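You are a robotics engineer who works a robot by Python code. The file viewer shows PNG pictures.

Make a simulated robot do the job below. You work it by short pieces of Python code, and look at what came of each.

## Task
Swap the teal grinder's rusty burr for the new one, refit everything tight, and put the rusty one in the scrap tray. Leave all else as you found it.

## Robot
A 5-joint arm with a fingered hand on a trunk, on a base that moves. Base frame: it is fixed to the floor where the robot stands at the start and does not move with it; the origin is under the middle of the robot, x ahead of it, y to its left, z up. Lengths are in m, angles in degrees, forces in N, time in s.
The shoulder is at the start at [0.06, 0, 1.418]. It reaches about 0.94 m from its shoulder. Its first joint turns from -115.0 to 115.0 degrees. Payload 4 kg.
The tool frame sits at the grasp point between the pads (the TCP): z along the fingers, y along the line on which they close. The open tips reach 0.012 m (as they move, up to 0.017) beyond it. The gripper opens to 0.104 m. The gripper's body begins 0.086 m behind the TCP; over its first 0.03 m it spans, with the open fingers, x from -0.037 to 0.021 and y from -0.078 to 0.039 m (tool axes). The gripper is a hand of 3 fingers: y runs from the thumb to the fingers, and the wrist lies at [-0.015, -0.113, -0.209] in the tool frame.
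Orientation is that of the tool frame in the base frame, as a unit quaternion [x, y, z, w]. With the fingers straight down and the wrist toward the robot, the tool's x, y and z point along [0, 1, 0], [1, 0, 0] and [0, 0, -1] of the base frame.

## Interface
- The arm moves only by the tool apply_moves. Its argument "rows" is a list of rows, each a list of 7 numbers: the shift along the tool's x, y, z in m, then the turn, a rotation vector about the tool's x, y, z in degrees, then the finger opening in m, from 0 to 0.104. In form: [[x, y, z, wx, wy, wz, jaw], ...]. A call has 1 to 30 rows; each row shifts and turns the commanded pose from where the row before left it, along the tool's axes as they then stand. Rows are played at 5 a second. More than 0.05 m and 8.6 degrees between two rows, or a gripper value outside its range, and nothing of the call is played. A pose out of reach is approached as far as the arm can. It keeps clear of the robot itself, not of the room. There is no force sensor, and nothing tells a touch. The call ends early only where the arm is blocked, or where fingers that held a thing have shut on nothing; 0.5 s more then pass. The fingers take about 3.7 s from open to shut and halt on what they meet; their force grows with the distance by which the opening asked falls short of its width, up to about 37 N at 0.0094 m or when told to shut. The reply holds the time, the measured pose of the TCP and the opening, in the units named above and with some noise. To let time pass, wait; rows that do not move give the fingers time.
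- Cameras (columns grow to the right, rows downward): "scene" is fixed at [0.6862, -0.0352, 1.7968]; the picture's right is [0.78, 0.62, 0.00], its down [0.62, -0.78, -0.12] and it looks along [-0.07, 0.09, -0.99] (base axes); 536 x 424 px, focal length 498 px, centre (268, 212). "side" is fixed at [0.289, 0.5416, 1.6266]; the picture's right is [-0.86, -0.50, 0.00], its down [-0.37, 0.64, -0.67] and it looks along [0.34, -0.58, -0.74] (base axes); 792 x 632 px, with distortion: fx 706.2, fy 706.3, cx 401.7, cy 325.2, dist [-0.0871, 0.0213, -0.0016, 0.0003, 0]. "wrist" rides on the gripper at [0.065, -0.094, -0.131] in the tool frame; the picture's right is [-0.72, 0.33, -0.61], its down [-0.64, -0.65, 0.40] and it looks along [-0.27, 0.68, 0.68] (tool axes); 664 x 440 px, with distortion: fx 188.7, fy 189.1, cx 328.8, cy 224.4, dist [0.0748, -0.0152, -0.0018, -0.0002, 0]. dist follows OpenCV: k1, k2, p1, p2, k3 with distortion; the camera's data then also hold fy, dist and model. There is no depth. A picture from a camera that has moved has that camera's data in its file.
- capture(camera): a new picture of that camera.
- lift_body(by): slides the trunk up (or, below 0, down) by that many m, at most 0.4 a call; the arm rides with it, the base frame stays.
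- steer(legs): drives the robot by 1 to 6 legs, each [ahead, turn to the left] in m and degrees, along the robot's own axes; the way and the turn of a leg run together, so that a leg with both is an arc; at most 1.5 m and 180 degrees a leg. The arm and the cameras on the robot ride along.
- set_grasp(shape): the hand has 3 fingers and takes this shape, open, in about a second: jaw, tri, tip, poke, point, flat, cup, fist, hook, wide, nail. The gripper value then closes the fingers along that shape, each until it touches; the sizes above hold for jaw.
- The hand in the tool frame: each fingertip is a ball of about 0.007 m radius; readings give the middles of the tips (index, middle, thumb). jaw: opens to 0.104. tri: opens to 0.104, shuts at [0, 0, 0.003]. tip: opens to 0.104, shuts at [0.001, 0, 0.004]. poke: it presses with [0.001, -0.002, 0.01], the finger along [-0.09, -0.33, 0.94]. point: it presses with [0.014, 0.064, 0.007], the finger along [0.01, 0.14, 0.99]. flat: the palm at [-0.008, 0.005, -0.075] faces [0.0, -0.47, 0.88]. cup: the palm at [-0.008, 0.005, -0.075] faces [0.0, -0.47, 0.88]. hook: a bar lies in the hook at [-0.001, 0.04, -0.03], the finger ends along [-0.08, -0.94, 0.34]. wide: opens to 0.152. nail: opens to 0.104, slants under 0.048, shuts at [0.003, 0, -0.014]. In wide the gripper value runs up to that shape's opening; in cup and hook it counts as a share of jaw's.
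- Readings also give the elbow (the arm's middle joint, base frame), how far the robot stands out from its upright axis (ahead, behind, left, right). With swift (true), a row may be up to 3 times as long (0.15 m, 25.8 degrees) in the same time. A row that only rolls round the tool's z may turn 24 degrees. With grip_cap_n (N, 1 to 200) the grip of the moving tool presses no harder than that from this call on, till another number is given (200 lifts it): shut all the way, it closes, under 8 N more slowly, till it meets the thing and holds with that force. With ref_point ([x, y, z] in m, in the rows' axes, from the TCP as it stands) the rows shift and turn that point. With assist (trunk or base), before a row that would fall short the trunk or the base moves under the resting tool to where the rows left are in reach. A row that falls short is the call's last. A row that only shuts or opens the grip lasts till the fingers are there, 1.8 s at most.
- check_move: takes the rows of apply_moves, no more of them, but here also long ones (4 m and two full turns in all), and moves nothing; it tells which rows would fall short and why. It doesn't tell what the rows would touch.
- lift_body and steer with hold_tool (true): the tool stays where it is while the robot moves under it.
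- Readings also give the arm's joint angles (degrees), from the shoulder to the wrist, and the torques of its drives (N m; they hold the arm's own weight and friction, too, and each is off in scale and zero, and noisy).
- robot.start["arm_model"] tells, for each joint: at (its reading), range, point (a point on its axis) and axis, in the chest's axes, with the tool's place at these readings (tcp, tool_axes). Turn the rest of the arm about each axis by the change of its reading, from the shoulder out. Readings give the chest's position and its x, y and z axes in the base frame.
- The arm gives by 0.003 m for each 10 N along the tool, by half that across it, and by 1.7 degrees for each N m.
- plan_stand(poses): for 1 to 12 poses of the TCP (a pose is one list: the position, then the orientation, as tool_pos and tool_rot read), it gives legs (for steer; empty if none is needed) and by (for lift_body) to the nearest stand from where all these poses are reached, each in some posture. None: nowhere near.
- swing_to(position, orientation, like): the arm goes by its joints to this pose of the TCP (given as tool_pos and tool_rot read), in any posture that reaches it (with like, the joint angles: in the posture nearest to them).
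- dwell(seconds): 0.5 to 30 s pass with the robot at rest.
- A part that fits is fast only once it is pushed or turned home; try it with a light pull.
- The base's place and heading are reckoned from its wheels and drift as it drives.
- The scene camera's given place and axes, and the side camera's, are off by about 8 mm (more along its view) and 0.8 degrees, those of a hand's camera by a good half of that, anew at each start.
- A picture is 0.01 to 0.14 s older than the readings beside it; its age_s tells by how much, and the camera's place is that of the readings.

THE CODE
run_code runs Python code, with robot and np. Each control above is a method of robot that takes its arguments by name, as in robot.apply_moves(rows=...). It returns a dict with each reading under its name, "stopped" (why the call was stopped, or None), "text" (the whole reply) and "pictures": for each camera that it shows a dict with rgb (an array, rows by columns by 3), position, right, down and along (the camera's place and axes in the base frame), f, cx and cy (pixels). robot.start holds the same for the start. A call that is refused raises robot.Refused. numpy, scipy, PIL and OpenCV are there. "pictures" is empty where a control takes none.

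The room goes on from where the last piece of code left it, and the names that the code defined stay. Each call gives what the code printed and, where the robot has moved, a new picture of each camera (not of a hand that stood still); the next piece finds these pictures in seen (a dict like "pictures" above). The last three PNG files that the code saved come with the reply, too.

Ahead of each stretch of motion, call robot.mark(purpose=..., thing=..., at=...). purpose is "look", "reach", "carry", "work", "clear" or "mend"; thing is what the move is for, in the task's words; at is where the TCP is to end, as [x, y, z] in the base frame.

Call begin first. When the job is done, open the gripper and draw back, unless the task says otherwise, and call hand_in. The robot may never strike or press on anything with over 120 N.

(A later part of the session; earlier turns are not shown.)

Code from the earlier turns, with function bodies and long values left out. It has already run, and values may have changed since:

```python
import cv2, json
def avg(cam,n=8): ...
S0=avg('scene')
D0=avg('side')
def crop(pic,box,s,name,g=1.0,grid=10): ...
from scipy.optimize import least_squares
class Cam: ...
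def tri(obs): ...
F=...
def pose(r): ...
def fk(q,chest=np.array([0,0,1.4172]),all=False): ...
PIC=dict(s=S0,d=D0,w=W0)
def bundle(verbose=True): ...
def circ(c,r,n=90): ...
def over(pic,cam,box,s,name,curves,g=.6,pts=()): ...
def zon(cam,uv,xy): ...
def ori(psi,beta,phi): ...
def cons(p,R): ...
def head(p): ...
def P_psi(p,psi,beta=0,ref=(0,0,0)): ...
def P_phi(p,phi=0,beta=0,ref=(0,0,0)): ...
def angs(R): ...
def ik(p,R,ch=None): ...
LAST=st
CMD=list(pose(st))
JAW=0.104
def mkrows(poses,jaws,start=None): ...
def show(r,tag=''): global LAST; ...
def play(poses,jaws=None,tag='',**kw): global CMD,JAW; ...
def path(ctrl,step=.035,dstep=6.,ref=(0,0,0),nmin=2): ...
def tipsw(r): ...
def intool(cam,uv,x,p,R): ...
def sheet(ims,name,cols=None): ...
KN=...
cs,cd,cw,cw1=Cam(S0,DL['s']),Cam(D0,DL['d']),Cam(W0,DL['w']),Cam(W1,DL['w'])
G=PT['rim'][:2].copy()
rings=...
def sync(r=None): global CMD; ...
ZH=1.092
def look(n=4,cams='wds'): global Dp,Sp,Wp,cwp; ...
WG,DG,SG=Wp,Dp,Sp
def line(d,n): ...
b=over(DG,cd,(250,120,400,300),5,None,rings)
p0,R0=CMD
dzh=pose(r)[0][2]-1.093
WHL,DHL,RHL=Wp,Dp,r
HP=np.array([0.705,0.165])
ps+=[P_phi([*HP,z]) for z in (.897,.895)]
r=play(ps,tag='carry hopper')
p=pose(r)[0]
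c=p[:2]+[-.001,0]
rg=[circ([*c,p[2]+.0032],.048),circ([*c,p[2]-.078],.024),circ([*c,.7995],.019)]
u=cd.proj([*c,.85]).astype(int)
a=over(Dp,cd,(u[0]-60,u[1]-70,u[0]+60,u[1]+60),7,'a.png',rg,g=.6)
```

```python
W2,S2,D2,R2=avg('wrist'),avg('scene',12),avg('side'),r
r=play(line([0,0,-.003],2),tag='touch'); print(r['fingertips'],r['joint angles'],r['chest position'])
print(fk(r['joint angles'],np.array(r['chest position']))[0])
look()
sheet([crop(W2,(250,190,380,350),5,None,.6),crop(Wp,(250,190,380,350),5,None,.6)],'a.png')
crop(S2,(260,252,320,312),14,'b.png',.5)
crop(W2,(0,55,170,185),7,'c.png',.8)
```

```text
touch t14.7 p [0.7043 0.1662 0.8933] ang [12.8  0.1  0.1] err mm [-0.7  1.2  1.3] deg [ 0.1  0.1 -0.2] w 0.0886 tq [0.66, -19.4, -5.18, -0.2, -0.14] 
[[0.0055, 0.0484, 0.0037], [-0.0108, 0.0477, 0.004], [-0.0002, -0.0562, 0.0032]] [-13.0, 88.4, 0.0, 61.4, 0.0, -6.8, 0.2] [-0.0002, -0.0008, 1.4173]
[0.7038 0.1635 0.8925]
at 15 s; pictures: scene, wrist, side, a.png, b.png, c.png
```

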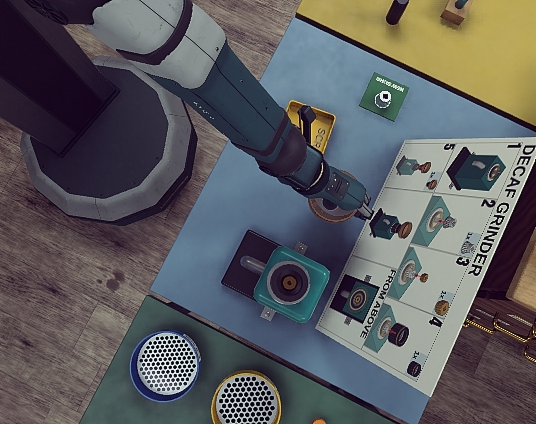

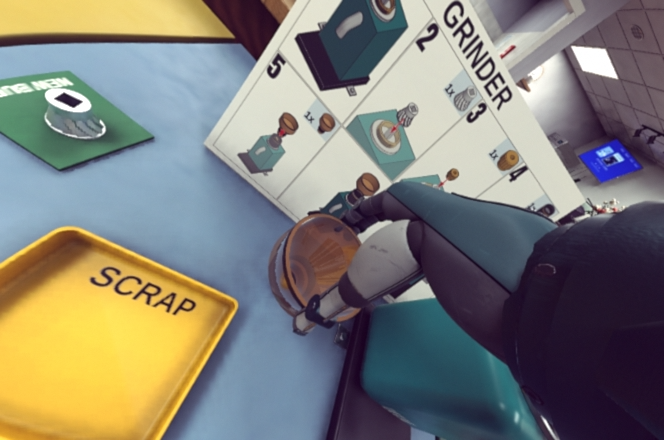

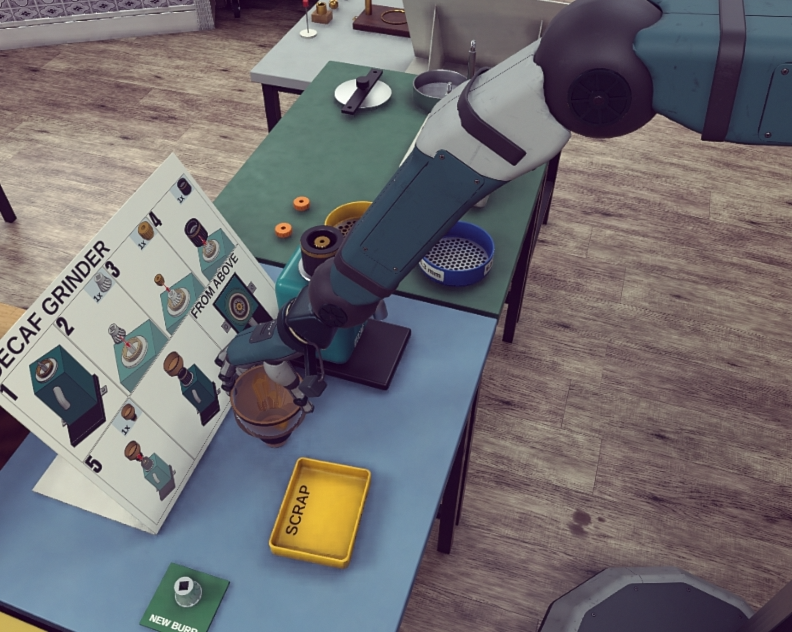

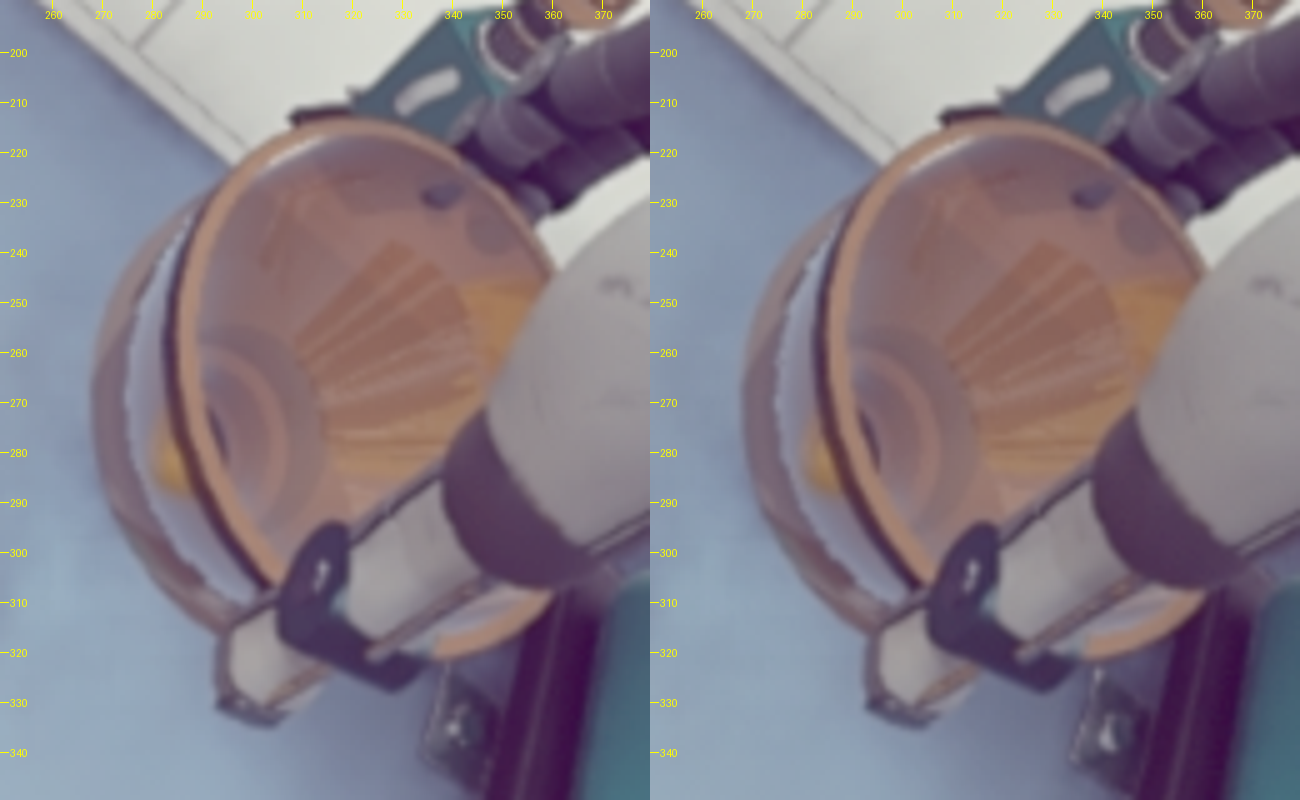

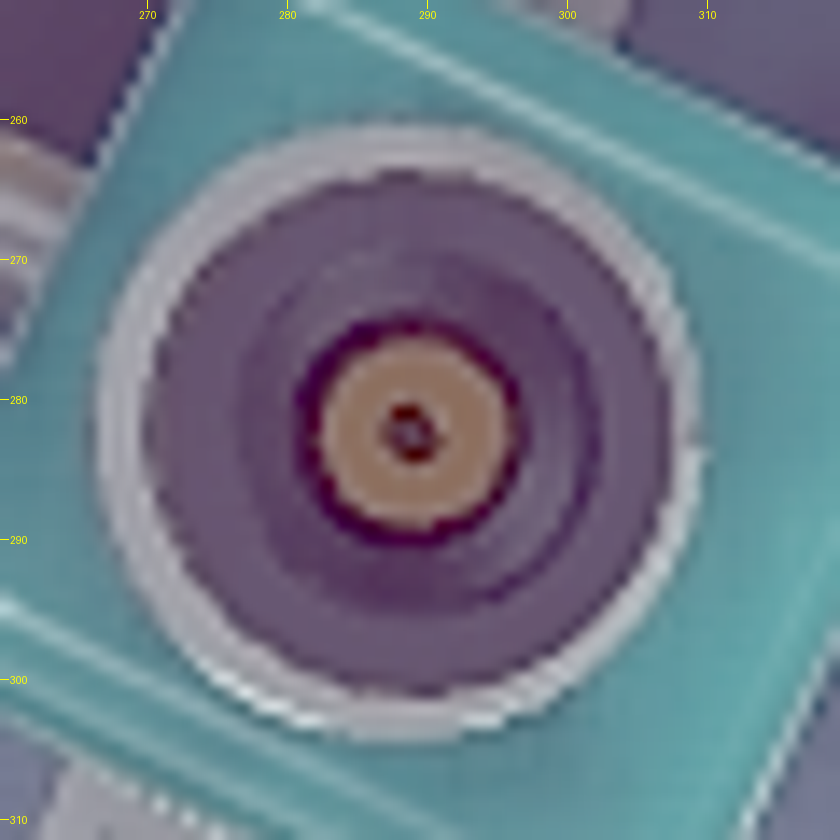

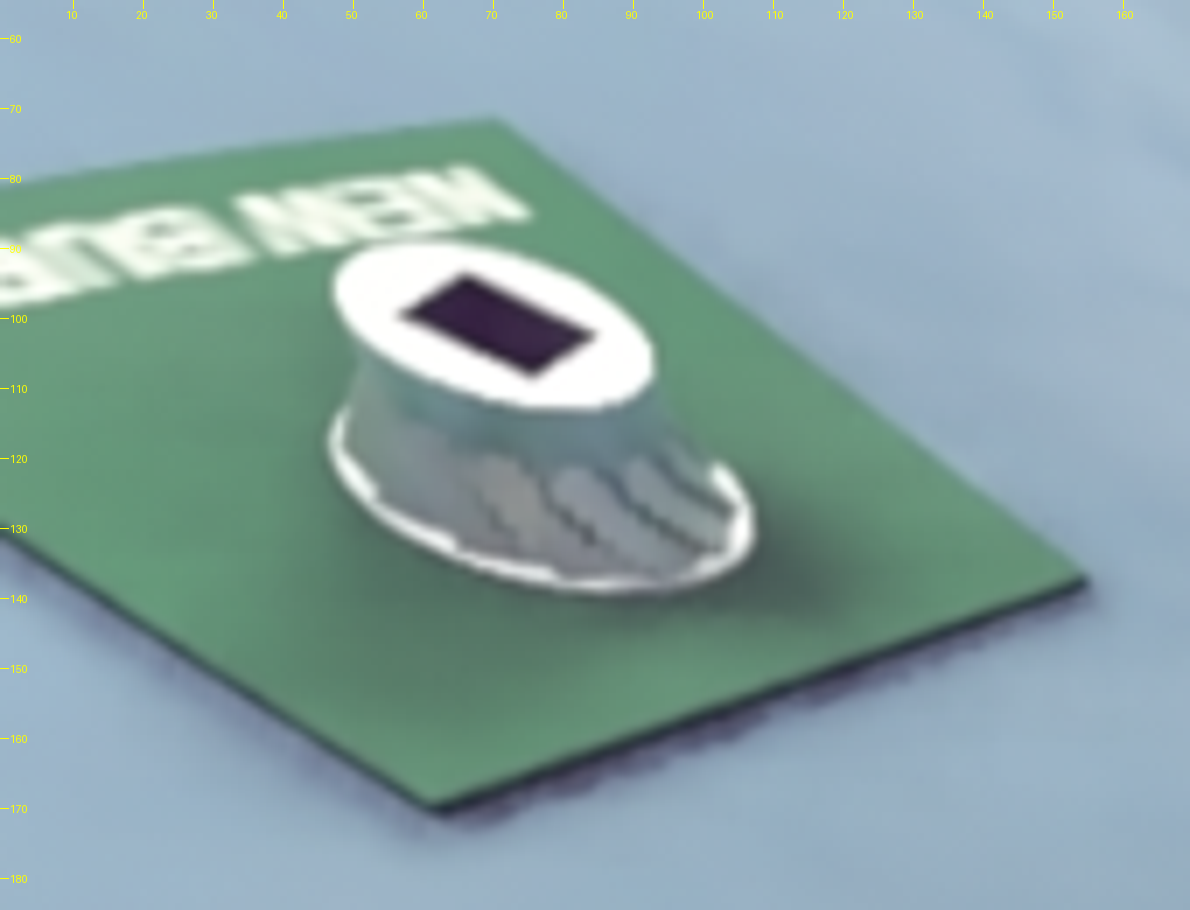

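```python
RHP=r; CMD_HP=[c.copy() for c in CMD]; WHP=Wp
robot.mark(purpose='clear',thing='hopper of the teal grinder',at=[*map(float,HP),0.93])
r=play([CMD],0.118,'open'); print(r['fingertips'])
look(); WHO=Wp; RHO=r
BC=15; H0=head(G)
ph=angs(P_psi([*G,1.0],H0-48,BC)[1])[2]; print(ph)
REF=np.array([0.001,0,0.0035])
ps=path([[*HP,1.0,0,0],[0.715,0.10,1.085,8,14],[G[0],G[1]+.005,1.075,BC,ph],[*G,1.040,BC,ph]],step=.035,dstep=7,ref=REF)
for q in ps: print(q[0],np.round(angs(q[1]),1),q[0]+q[1]@[-.01,.062,.0],q[0]+q[1]@[0,-.062,.0])
print(robot.check_move(rows=mkrows(ps,JAW))['text'])
crop(Wp,(250,190,380,350),5,'a.png',.6)
```

```text
open t16.0 p [0.7033 0.1649 0.8912] ang [12.8  0.1  0.1] err mm [-1.7 -0.1 -0.8] deg [ 0.1  0.1 -0.2] w 0.1203 tq [0.59, -21.76, -5.91, -0.55, -0.1] 
[[0.007, 0.0657, -0.0013], [-0.0109, 0.0657, 0.0005], [0.0004, -0.0664, -0.0023]]
29.93923354863832
[0.705  0.1648 0.9055] [13.  0.  0.] [0.7677 0.169  0.9055] [0.6446 0.1508 0.9055]
[0.7053 0.1634 0.9325] [12.5  0.1  0.3] [0.768  0.1671 0.9323] [0.6447 0.15   0.9326]
[0.7059 0.1598 0.966 ] [11.2  0.6  1. ] [0.7686 0.162  0.9652] [0.645  0.1477 0.9666]
[0.7069 0.1529 0.999 ] [8.5 1.4 2.4] [0.7697 0.1521 0.9971] [0.6456 0.1437 1.0005]
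[0.7087 0.1411 1.03  ] [3.6 2.8 4.9] [0.7711 0.1351 1.0261] [0.6469 0.1372 1.033 ]
[0.7107 0.1278 1.0499] [-2.1  4.4  7.7] [0.772  0.1156 1.0438] [0.6489 0.13   1.0547]
[0.7126 0.1141 1.0633] [-7.9  5.9 10.4] [0.7722 0.0959 1.0552] [0.6515 0.1225 1.0697]
[0.7145 0.0997 1.0729] [-13.6   7.3  13. ] [0.7717 0.0758 1.0628] [0.6547 0.1142 1.0807]
[0.7164 0.0845 1.0792] [-19.4   8.5  15.6] [0.7706 0.0552 1.0673] [0.6586 0.1049 1.0884]
[0.7183 0.0685 1.0826] [-25.1   9.8  18.2] [0.7691 0.0342 1.069 ] [0.663  0.0944 1.0931]
[0.7203 0.0514 1.0834] [-30.8  11.   20.8] [0.7672 0.0126 1.0681] [0.668  0.0826 1.0951]
[0.7224 0.0333 1.0815] [-36.4  12.1  23.4] [ 0.765  -0.0095  1.0646] [0.6736 0.0693 1.0946]
[0.7245 0.0143 1.0767] [-41.9  13.3  26.1] [ 0.7626 -0.032   1.0581] [0.6795 0.0546 1.091 ]
[ 0.7263 -0.0032  1.0668] [-46.5  14.4  28.5] [ 0.7605 -0.0519  1.0468] [0.685  0.0404 1.0822]
[ 0.7273 -0.0139  1.0518] [-49.   14.9  29.8] [ 0.7592 -0.0639  1.031 ] [0.688  0.0313 1.0677]
[ 0.7274 -0.0163  1.0424] [-49.4  15.   29.9] [ 0.759  -0.0665  1.0216] [0.6885 0.0292 1.0585]
every row is in reach
fingertips at the last pose, as now bent (base frame): [[0.772, -0.064, 1.029], [0.759, -0.071, 1.02], [0.684, 0.031, 1.063]]
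at 16 s; pictures: scene, wrist, side, a.png
```

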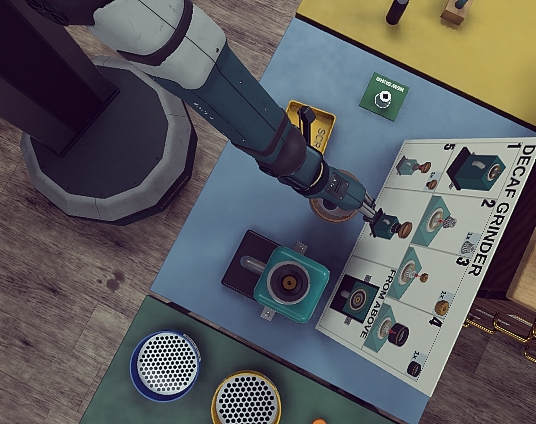

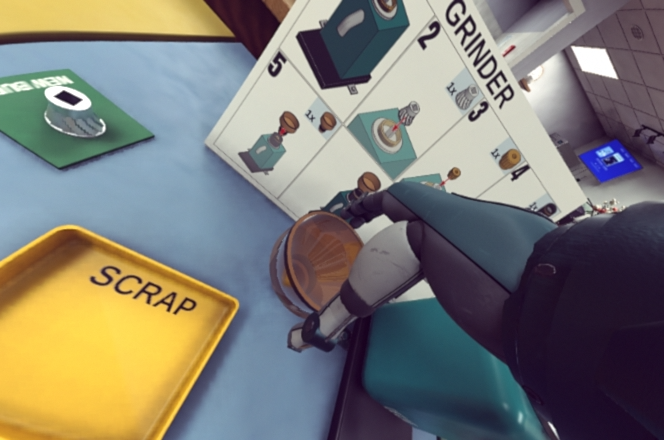

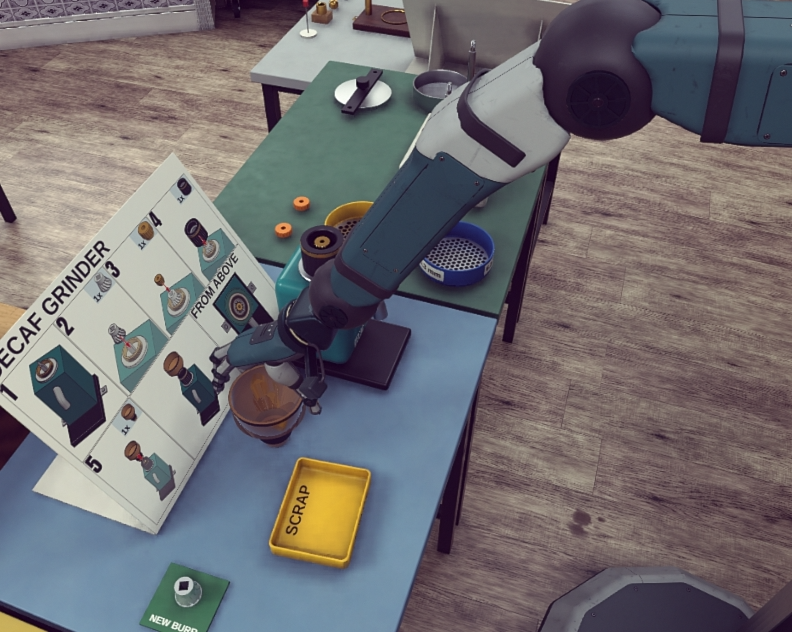

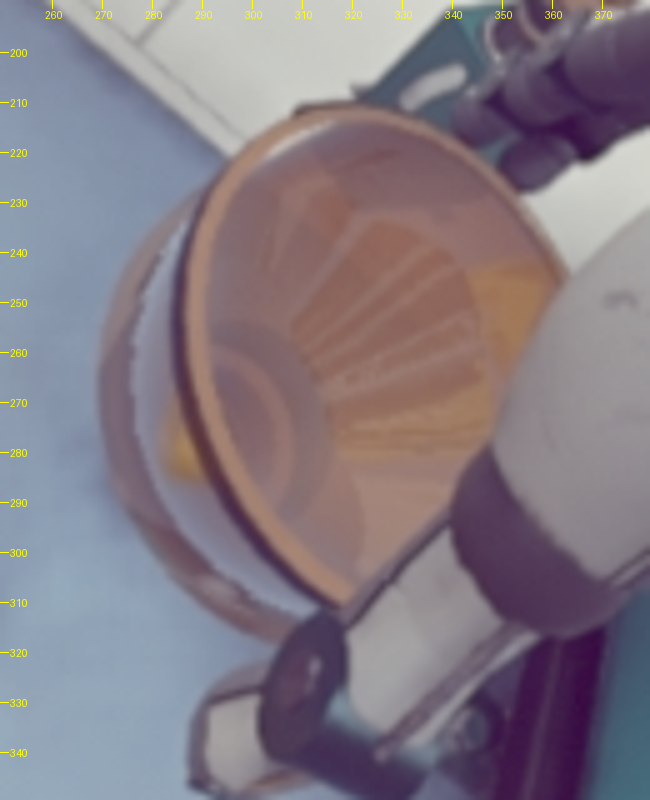

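```python
robot.mark(purpose='reach',thing='collar of the teal grinder',at=[float(G[0]),float(G[1]),1.004])
ps=path([[*HP,0.99,0,0],[0.715,0.10,1.066,8,14],[G[0],G[1]+.005,1.062,BC,ph],[*G,1.036,BC,ph]],step=.035,dstep=7,ref=REF)
r=play(ps,np.r_[[.118]*3,np.linspace(.118,.104,len(ps)-3)],'hover collar')
r=robot.set_grasp(shape='tip'); show(r,'tip'); print(r['text']); JAW=.104
look(8); W3,D3,S3,R3=Wp,Dp,Sp,r
crg=lambda dz=0,c=None:[circ([*(G if c is None else c),1.015+dz],.0285),circ([*(G if c is None else c),1.015+dz],.020),circ([*(G if c is None else c),.969+dz],.0285),circ([*G,.9675],.036)]
over(Wp,cwp,(240,190,400,360),6,'a.png',crg(),pts=tipsw(r))
over(Dp,cd,(260,130,410,300),6,'b.png',crg(),pts=tipsw(r))
over(Sp,cs,(225,225,345,345),8,'c.png',crg(),pts=tipsw(r))
```

```text
hover collar t19.7 p [ 0.7247 -0.016   1.0378] ang [-49.4  14.9  29.8] err mm [-2.7  0.3 -0.6] deg [-0.1 -0.   0. ] w 0.1058 tq [0.93, -21.13, -5.68, -0.63, -0.19] 
tip t20.6 p [ 0.7246 -0.0164  1.0379] ang [-49.4  14.9  29.8] err mm [-2.8 -0.1 -0.5] deg [-0.1 -0.   0. ] w 0.098 tq [0.53, -20.9, -6.11, -0.51, -0.16] 
time_s: 20.6
tool_pos: [0.7246, -0.0164, 1.0379]
tool_rot: [0.91, 0.301, 0.196, -0.206]
width: 0.098
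shape: tip
fingertips: [[0.0, 0.0578, 0.0027], [-0.0096, -0.0038, -0.0451], [0.0, -0.0606, 0.0026]]
joint angles: [4.7, 65.7, 0.0, 84.1, 0.0, -4.3, 58.2]
joint torques: [0.53, -20.9, -0.3, -6.11, 0.31, -0.51, -0.16]
elbow: [0.3836, -0.0233, 1.521]
trunk travel left (down, up): [-0.931, 0.059]
robot x, y, heading: [0.0006, -0.0004, 0.1]
stands out: [0.773, 0.286, 0.326, 0.326]
chest position: [0.0003, -0.0008, 1.4172]
chest axes: [[1.0, 0.0, -0.0001], [0.0, 1.0, -0.0001], [0.0001, 0.0001, 1.0]]
at 21 s; pictures: scene, wrist, side, a.png, b.png, c.png
```

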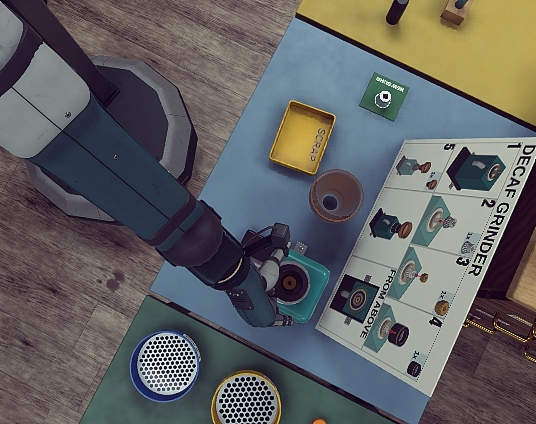

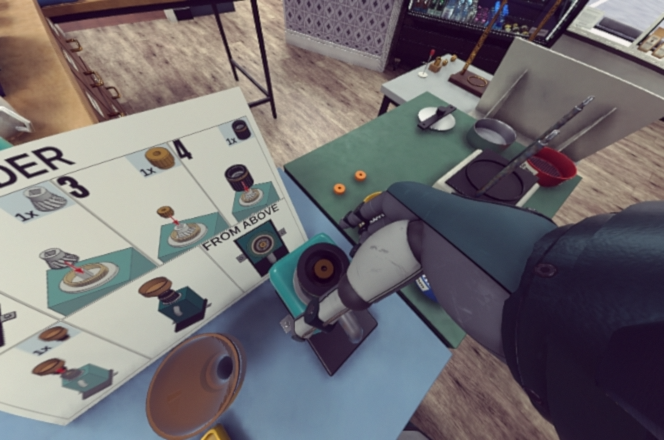

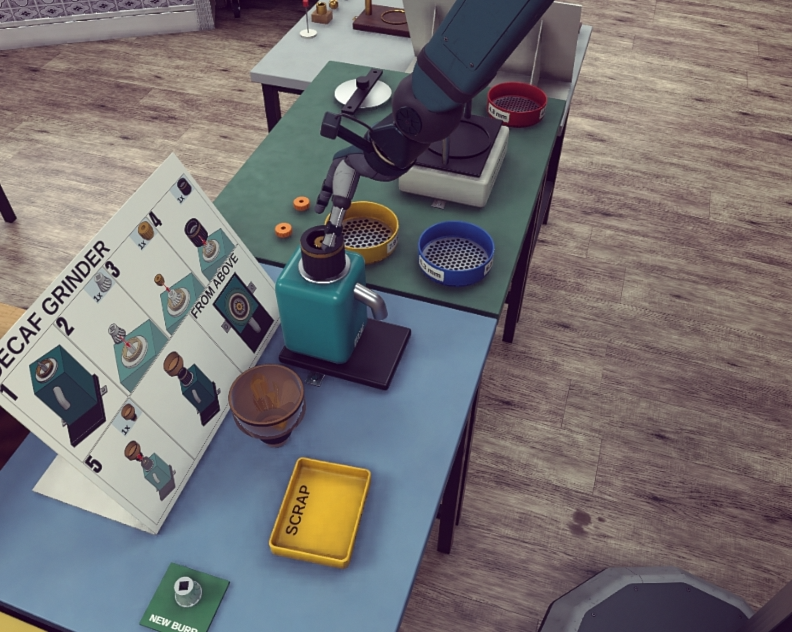

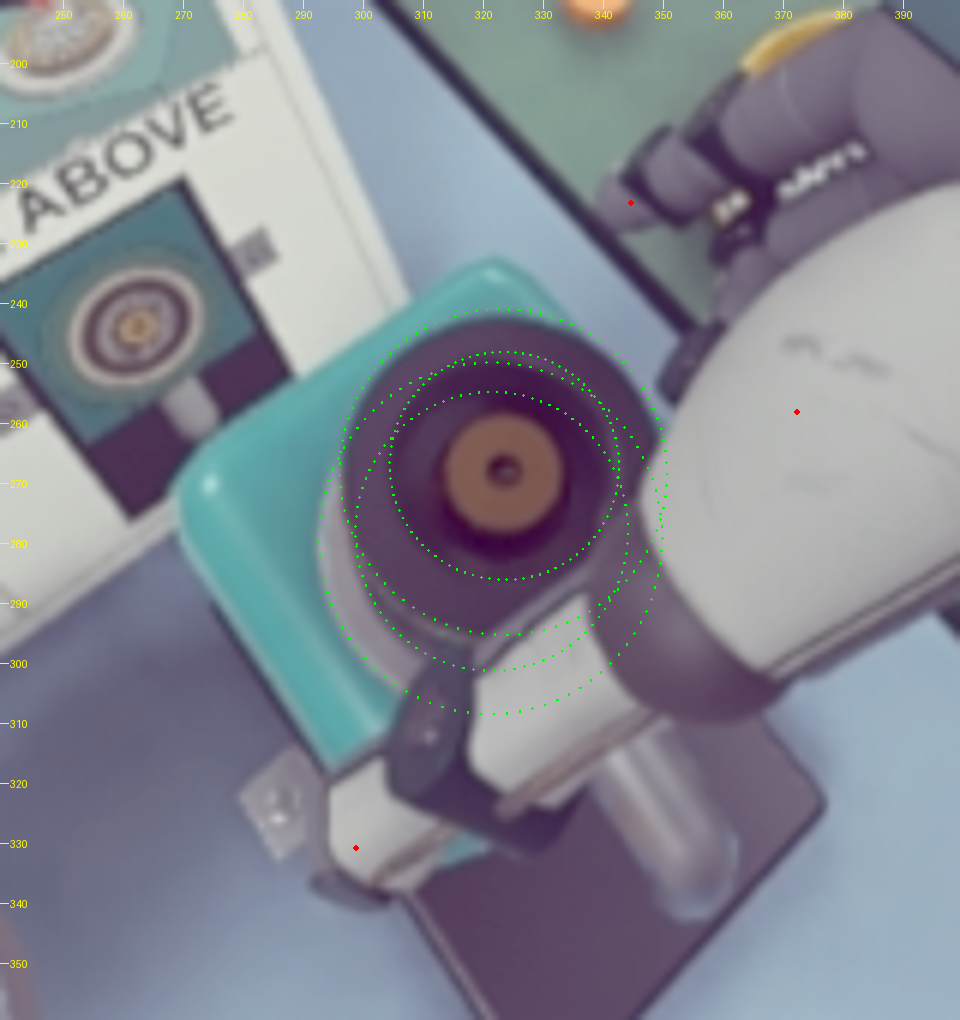

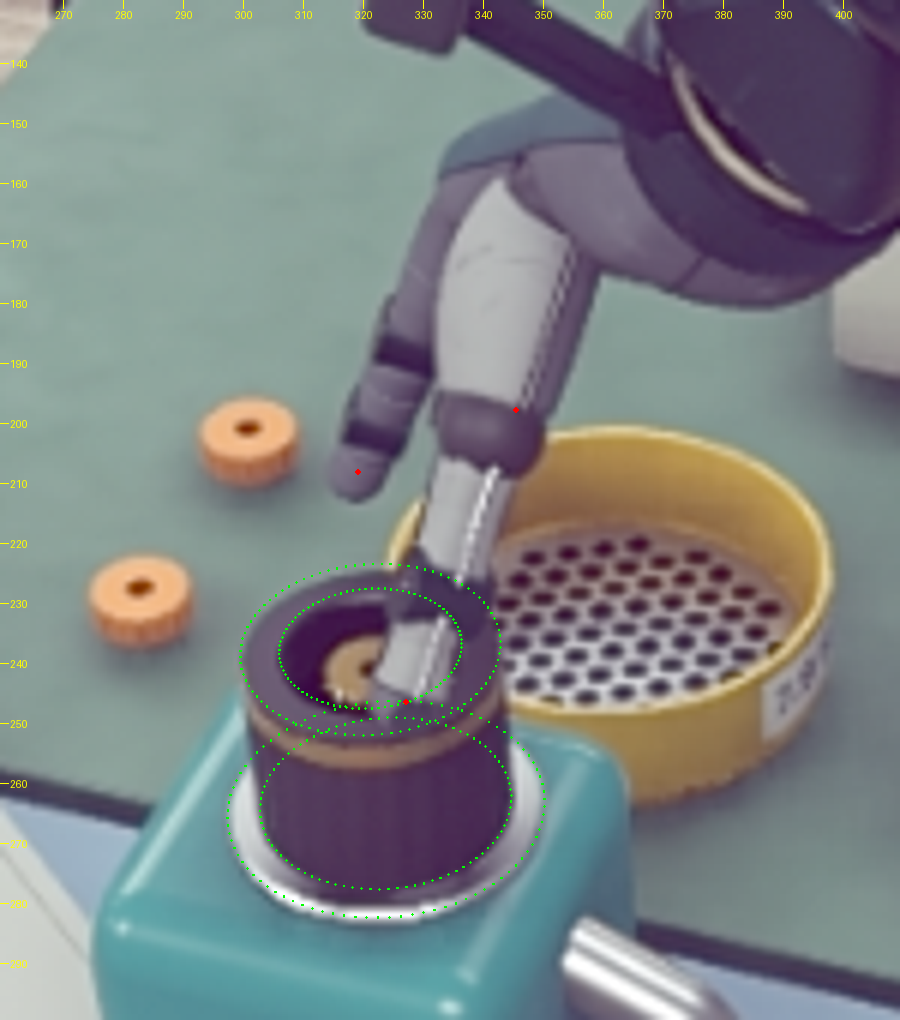

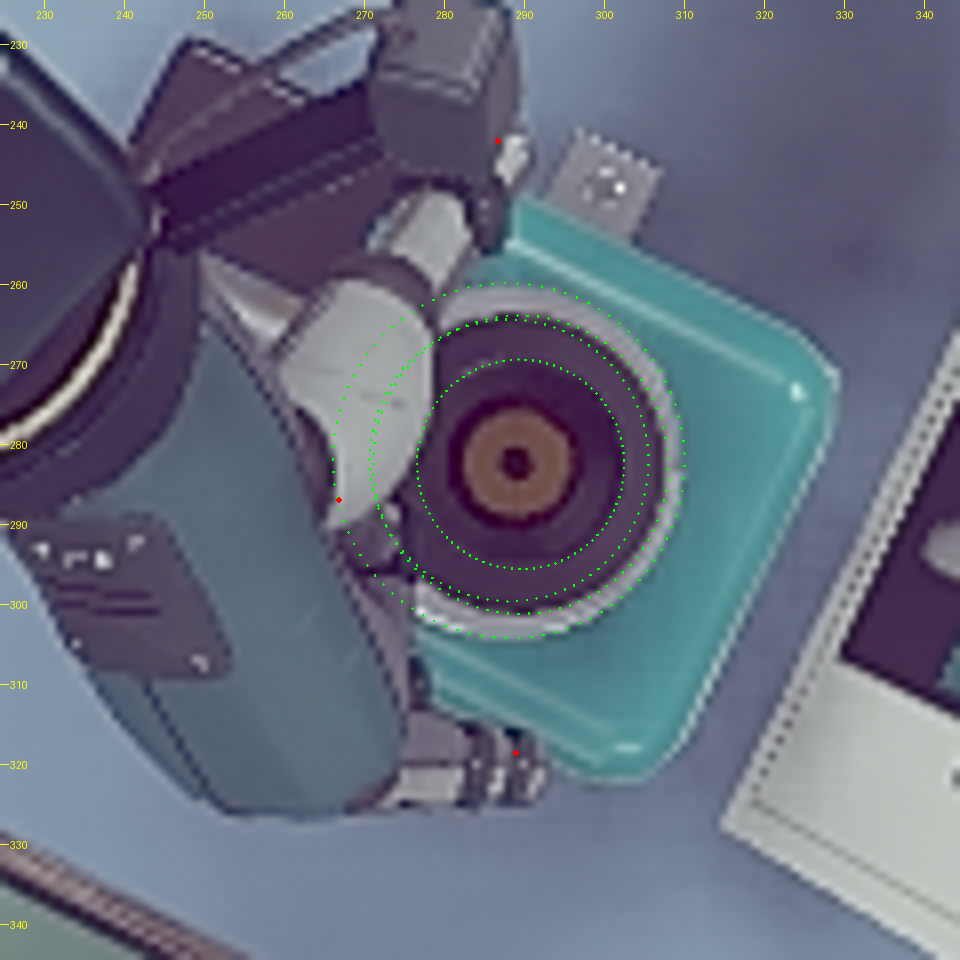

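```python
import re
def cmdtips(n=10):
    out=[]
    for i in range(n):
        d=np.ones(3)*(i+.5-n/2)/n*1e-3
        t=robot.check_move(rows=[[*map(float,CMD[1].T@d),0,0,0,JAW]])['text']
        out.append(np.array(json.loads(re.search(r'\[\[.*\]\]',t).group(0)))-d)
    return np.mean(out,0)
ct=cmdtips()
print((ct-(CMD[0]+np.array(LAST['fingertips'])@CMD[1].T))*1e3)
print((ct-tipsw(LAST))*1e3)
a=crop(W3,(300,160,380,210),8,None,.8);b=crop(W3,(310,310,390,385),8,None,.8);c=crop(W3,(420,320,480,380),8,None,.8);d=crop(W3,(205,70,265,130),8,None,.8)
e=crop(S3,(270,230,305,265),16,None,.8,5);f=crop(S3,(270,300,305,335),16,None,.8,5)
sheet([a,b,c,d,e,f],'a.png',3)
a=crop(W2,(180,120,240,180),8,None,.8);b=crop(W2,(200,275,260,335),8,None,.8);c=crop(W2,(40,210,100,270),8,None,.8)
sheet([a,b,c],'b.png',3)
```

```text
[[-1.1767 -0.9179 -0.6278]
 [-0.9976 -0.3666 -0.0531]
 [-0.9398 -1.5138  0.1443]]
[[ 1.6237 -0.8174 -0.1797]
 [ 1.8112 -0.3623  0.4364]
 [ 1.9032 -1.4508  0.8026]]
at 21 s; pictures: scene, wrist, side, a.png, b.png
```

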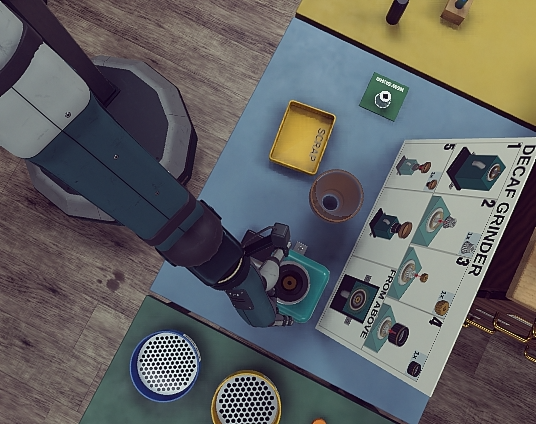

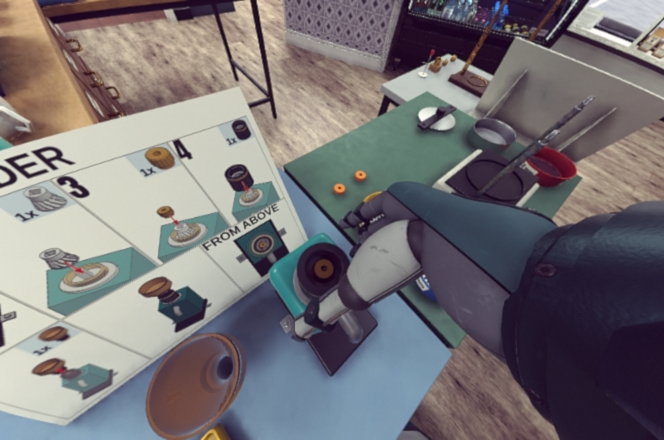

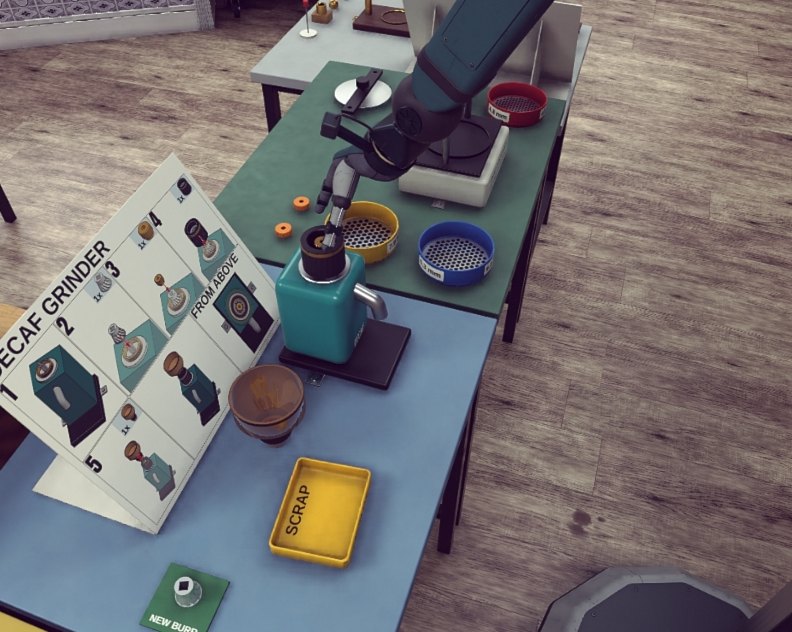

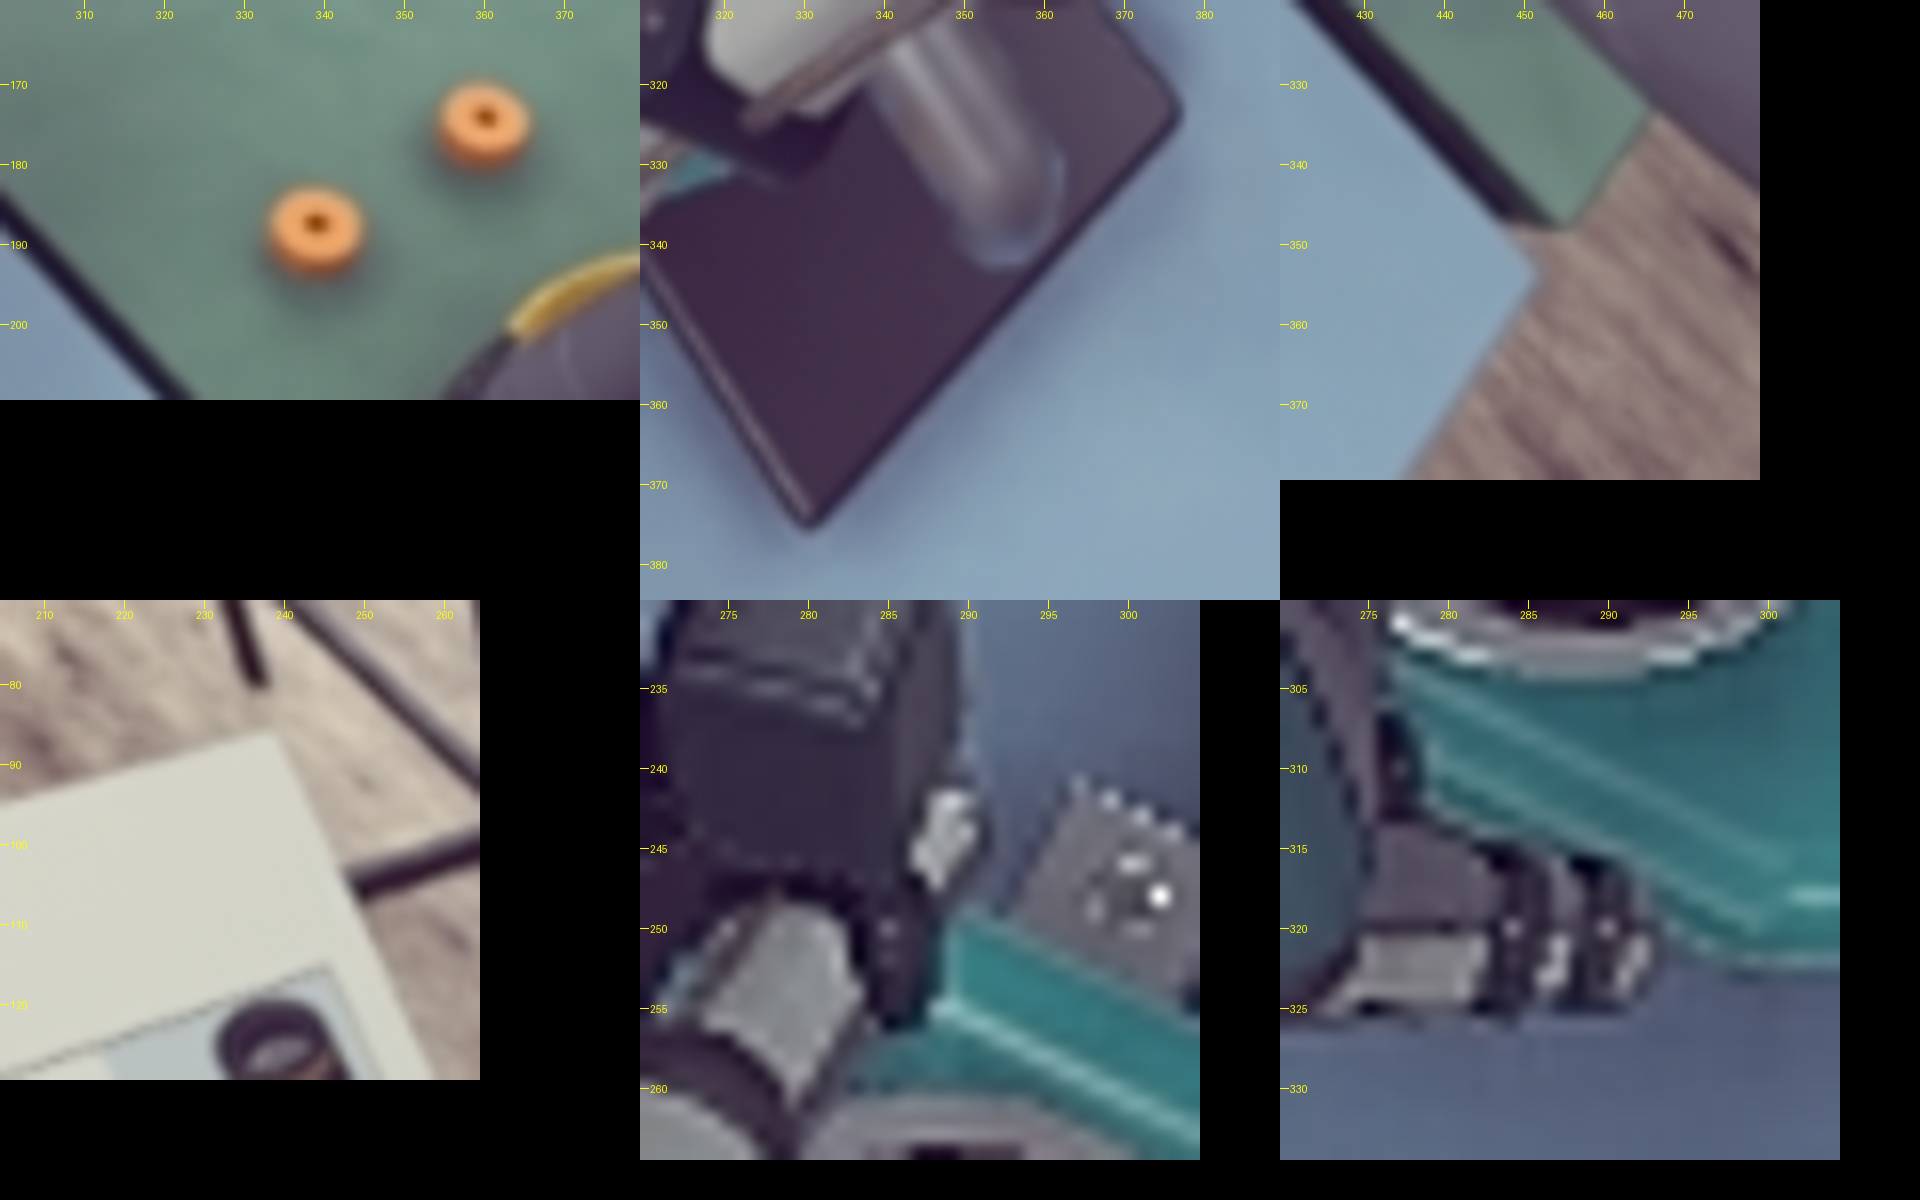

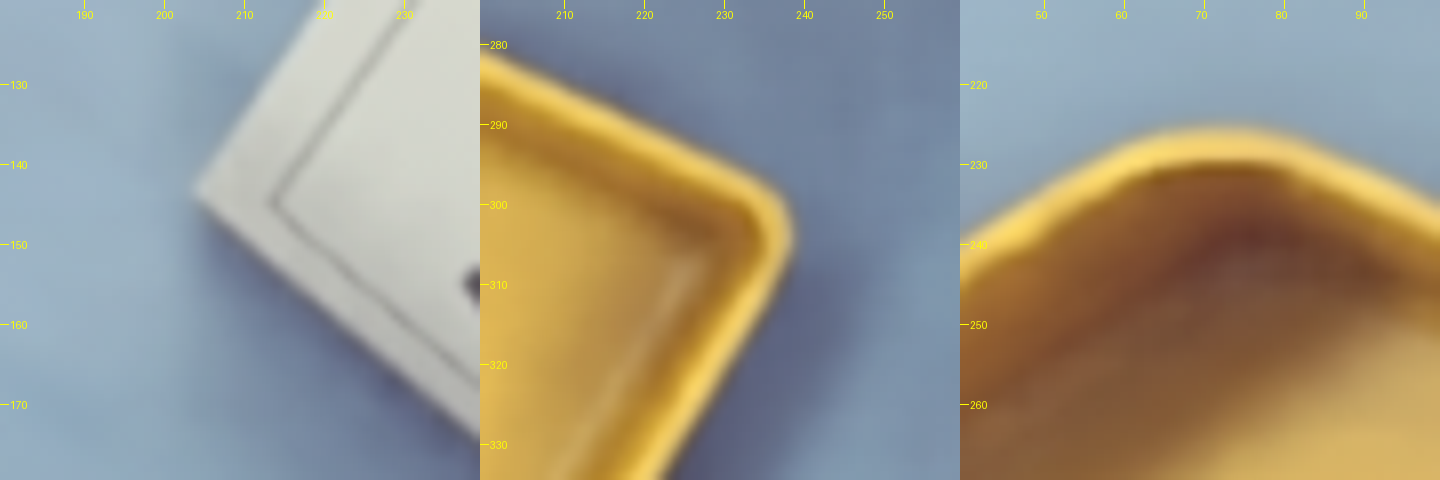

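```python
PIC['w2']=W2;PIC['w3']=W3
for k,uv in dict(card1=(154.8,136.8),card2=(61.3,169.3),card3=(70.8,71),burr=(70.8,100.8),b1=(203.5,143.2),tr3=(236.5,301.5),tr2=(73,227.3)).items(): F[k]['w2']=uv
for k,uv in dict(orange=(339,187.3),pl1=(330.3,373.6),pl2=(375.3,323.3),tc=(451.8,353.7),b2=(238.3,86.1),fa=(262.4,243.8),fa1=(270,218.5),fa3=(261.3,276.3),bolt1=(286,323.5)).items(): F[k]['w3']=uv
F['or2']=dict(d=(300.6,200.7),w3=(360.2,174.2))
F['nut']=dict(s=(288.8,282.3),d=(321.5,240.9),w3=(323.4,268.0))
F['bolt1']['s']=(300.2,248)
t3=tipsw(R3)
KN+=[('d',D3,t3[0],(318.6,208.4),.6),('s',S3,t3[0],(289.2,320.3),.7),('s',S3,t3[2],(286.8,244.3),1.2),('w',W3,t3[0],(344.3,223),.8)]
def bundle(verbose=True):
    names=list(F); wv=[a for a in PIC if a[0]=='w']; nw=len(wv)
    X0=np.array([tri([(Cam(PIC[a]),np.array(b)) for a,b in F[k].items()])[0] for k in names])
    idx=dict(s=0,d=6,w=12); n0=18+6*nw
    sig=np.array([.005,.005,.008,.008,.008,.008]*2+[.003,.003,.005,.005,.005,.005]+[.0005,.0005,.0005,.0012,.0012,.0012]*nw)
    def res(x,det=False):
        r=list(x[:n0]/sig); X=x[n0:].reshape(-1,3)
        cams={a:Cam(PIC[a],x[idx[a[0]]:idx[a[0]]+6]+(x[18+6*wv.index(a):24+6*wv.index(a)] if a in wv else 0)) for a in PIC}
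        for i,k in enumerate(names):
            for a,uv in F[k].items():
                e=cams[a].proj(X[i])-uv; r+=list(e/(.3 if k in('nut','fa','or2') else .6))
                if det and np.abs(e).max()>1.0: print('  res',k,a,np.round(e,1))
        for a,pic,Xk,uv,s in KN: r+=list((Cam(pic,x[idx[a]:idx[a]+6]).proj(Xk)-uv)/s)
        g=lambda n:X[names.index(n)]
        for a,b,dz in [('card1','card2',0),('card1','card3',0),('card1','tc',.0015),('pl1','pl2',0),('tr1','tr2',0),('tr1','tr3',0),('tr1','tr4',0),('bolt1','bolt2',0),('orange','or2',0)]:
            r.append((g(a)[2]-g(b)[2]-dz)/.0007)
        return np.array(r)
    o=least_squares(res,np.r_[np.zeros(n0),X0.ravel()],loss='soft_l1',f_scale=2)
    x=o.x; cov=np.linalg.inv(o.jac.T@o.jac); sd=np.sqrt(np.diag(cov))
    if verbose:
        print(o.cost,x[:n0].reshape(-1,6)); res(x,True)
        for i,k in enumerate(names): print(k,x[n0+3*i:n0+3+3*i],sd[n0+3*i:n0+3+3*i])
        for a,pic,Xk,uv,s in KN: print(a,np.round(Cam(pic,x[idx[a]:idx[a]+6]).proj(Xk)-uv,1),end=' ')
    return dict(s=x[:6],d=x[6:12],w=x[12:18]),{k:x[n0+3*i:n0+3+3*i] for i,k in enumerate(names)}
DL,PT=bundle()
cs,cd=Cam(S0,DL['s']),Cam(D0,DL['d'])
G=PT['nut'][:2].copy()
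crg=lambda dz=0,c=None:[circ([*(G if c is None else c),1.013+dz],.028),circ([*(G if c is None else c),1.013+dz],.020),circ([*(G if c is None else c),.968+dz],.028),circ([*G,.9665],.036)]
a=over(W3,Cam(W3,DL['w']),(280,230,360,320),8,None,crg())
b=over(DHL,cd,(285,210,365,300),8,None,crg())
sheet([a,b],'a.png')
```

```text
35.3685175783901 [[ 0.0057 -0.0053  0.0043  0.0051  0.0101 -0.0005]
 [-0.0013  0.0034 -0.0067 -0.0038  0.0077 -0.0002]
 [-0.0031 -0.0015 -0.0084  0.0014 -0.0073 -0.0022]
 [-0.0001 -0.     -0.0001  0.0003 -0.0003 -0.0001]
 [-0.0001 -0.0004 -0.0003  0.0004 -0.0005  0.0007]
 [ 0.0002  0.0008  0.0001 -0.0008  0.0004 -0.0006]
 [-0.      0.0001 -0.0001 -0.0003  0.0002 -0.0001]]
card1 [0.7035 0.3823 0.8021] [0.0009 0.001  0.0013]
card2 [0.6265 0.364  0.8023] [0.0008 0.001  0.0014]
card3 [0.6853 0.4598 0.8022] [0.001  0.0012 0.0014]
burr [0.6582 0.402  0.8289] [0.0009 0.0011 0.0014]
pl1 [0.6124 0.0207 0.8133] [0.0007 0.0008 0.0012]
pl2 [ 0.6356 -0.0884  0.8132] [0.0008 0.0009 0.0012]
bolt1 [0.7131 0.0579 0.8039] [0.0008 0.0008 0.0014]
bolt2 [ 0.7418 -0.0841  0.8038] [0.0014 0.0011 0.0014]
rim [ 0.7279 -0.0129  1.0966] [0.0009 0.001  0.0013]
tc [ 0.5312 -0.1899  0.8002] [0.0009 0.0011 0.0013]
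b1 [0.7441 0.3646 0.8033] [0.001  0.001  0.0016]
b2 [ 0.9794 -0.0153  1.0632] [0.0013 0.0008 0.0012]
tr1 [0.5152 0.2764 0.8228] [0.001  0.001  0.0013]
tr2 [0.6049 0.3067 0.8228] [0.0008 0.0009 0.0014]
tr3 [0.6435 0.1904 0.8228] [0.0007 0.0007 0.0014]
tr4 [0.5548 0.1595 0.8227] [0.0009 0.001  0.0014]
blue [ 0.6501 -0.2728  0.8399] [0.0012 0.0017 0.0024]
orange [ 0.946  -0.1831  0.8172] [0.0016 0.0013 0.0022]
fa [0.851  0.0439 0.8715] [0.0009 0.0007 0.0013]
fa1 [0.878  0.0138 0.9016] [0.0018 0.0009 0.0034]
fa2 [0.8618 0.0818 0.9052] [0.0011 0.0008 0.0014]
fa3 [0.812  0.0712 0.8178] [0.001  0.0008 0.0016]
or2 [ 0.9624 -0.2612  0.8172] [0.0019 0.0019 0.0023]
nut [ 0.7276 -0.0131  1.0103] [0.0006 0.0006 0.001 ]
s [0.1 0.2] s [-0.3  0.1] s [-0.1  0.7] d [1.  0.4] d [-0.1 -1.5] w [-0.   1.1] w [ 1.1 -4.8] d [ 0.8 -0.1] d [-0.5 -0.1] d [-2.3  0.5] w [-1.5 -0.8] d [ 0.5 -0.3] s [-0.4 -0.7] s [-0.2 -1. ] w [ 0.1 -0.1]
at 21 s; pictures: a.png
```

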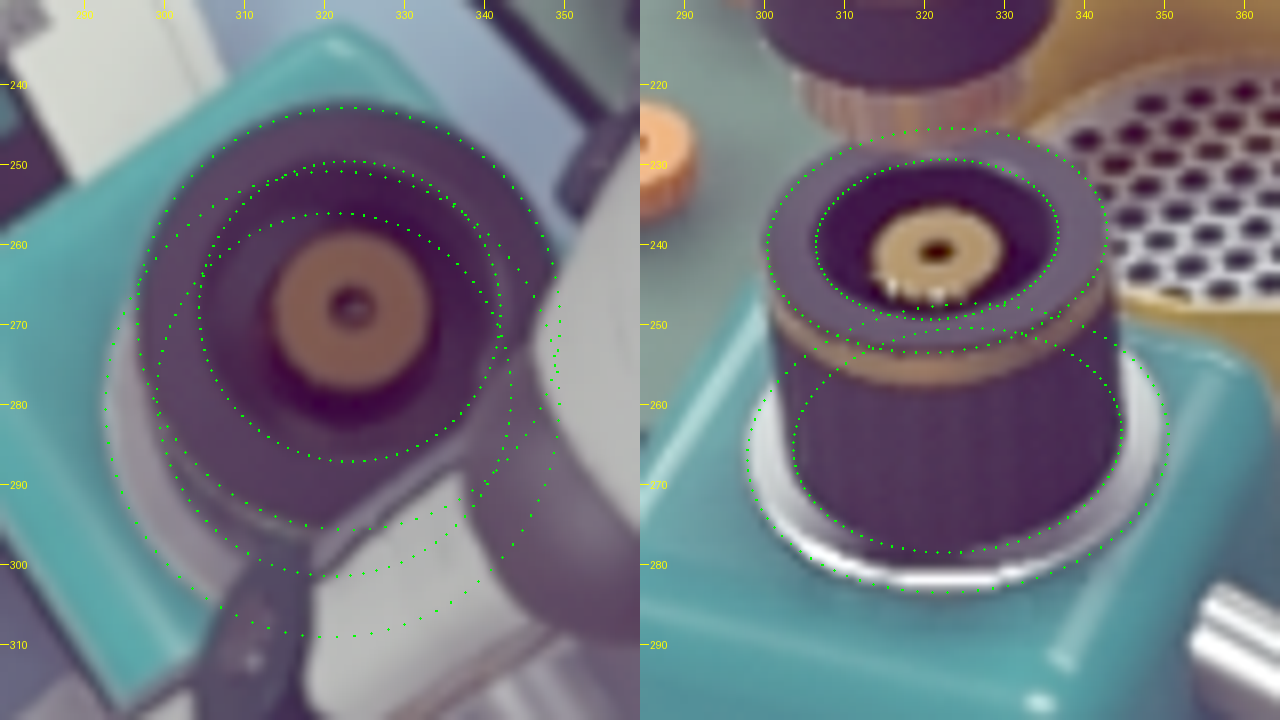

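```python
CMD[0]=CMD[0]+np.array([-.001,-.0009,-.0002])
REF=np.array([0.0003,-0.001,0.0033]); ZC=1.0
robot.mark(purpose='reach',thing='collar of the teal grinder',at=[float(G[0]),float(G[1]),1.003])
ps=[P_psi([*G,z],H0-48,BC,REF) for z in (1.030,1.020,1.010,1.003,ZC)]
r=play(ps,[.096,.09,.084,.078,.074],'down'); print(r['fingertips'])
r=play([CMD],0.045,'grip',grip_cap_n=28); print(r['fingertips'])
def rel(r=None,c=None):
    t=tipsw(r or LAST)[[0,2]]-[*(G if c is None else c),0]; print('   index',t[0],'thumb',t[1],'mid',t.mean(0),'rad',np.linalg.norm(t[:,:2],axis=1))
rel()
def views(name='a.png',curves=(),c=None,g=.55,k=1.0,pts=True):
    c=np.array([*G,1.0]) if c is None else np.array(c); ims=[]
    for pic,cam,h in ((Wp,cwp,60),(Dp,cd,50),(Sp,cs,40)):
        h=int(h*k); u=np.round(cam.proj(c)).astype(int)
        ims.append(over(pic,cam,(u[0]-h,u[1]-h,u[0]+h,u[1]+h),300/h,None,curves,g=g,pts=tipsw(LAST)[[0,2]] if pts else ()))
    sheet(ims,name)
look(); views(curves=crg()[:1]); DC0=Dp
```

```text
down t22.1 p [ 0.7271 -0.015   1.0025] ang [-49.3  14.9  30. ] err mm [-0.2  0.6  0.1] deg [ 0.1 -0.2 -0.1] w 0.0717 tq [1.06, -18.68, -5.01, 0.03, -0.21] 
[[0.0001, 0.0388, 0.0054], [-0.0096, -0.0037, -0.0493], [0.0005, -0.0408, 0.0036]]
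grip t23.4 p [ 0.7266 -0.0162  1.0014] ang [-49.3  14.7  29.9] err mm [-0.7 -0.6 -1. ] deg [-0.1 -0.3 -0.2] w 0.0507 tq [4.01, -20.7, -6.45, -0.72, -0.17] 
[[0.0027, 0.032, 0.0036], [-0.0097, -0.0033, -0.0542], [0.0015, -0.036, 0.0038]]
   index [ 0.022  -0.0236  0.9916] thumb [-0.0217  0.0258  1.0081] mid [0.0002 0.0011 0.9998] rad [0.0323 0.0337]
at 23 s; pictures: scene, wrist, side, a.png
```

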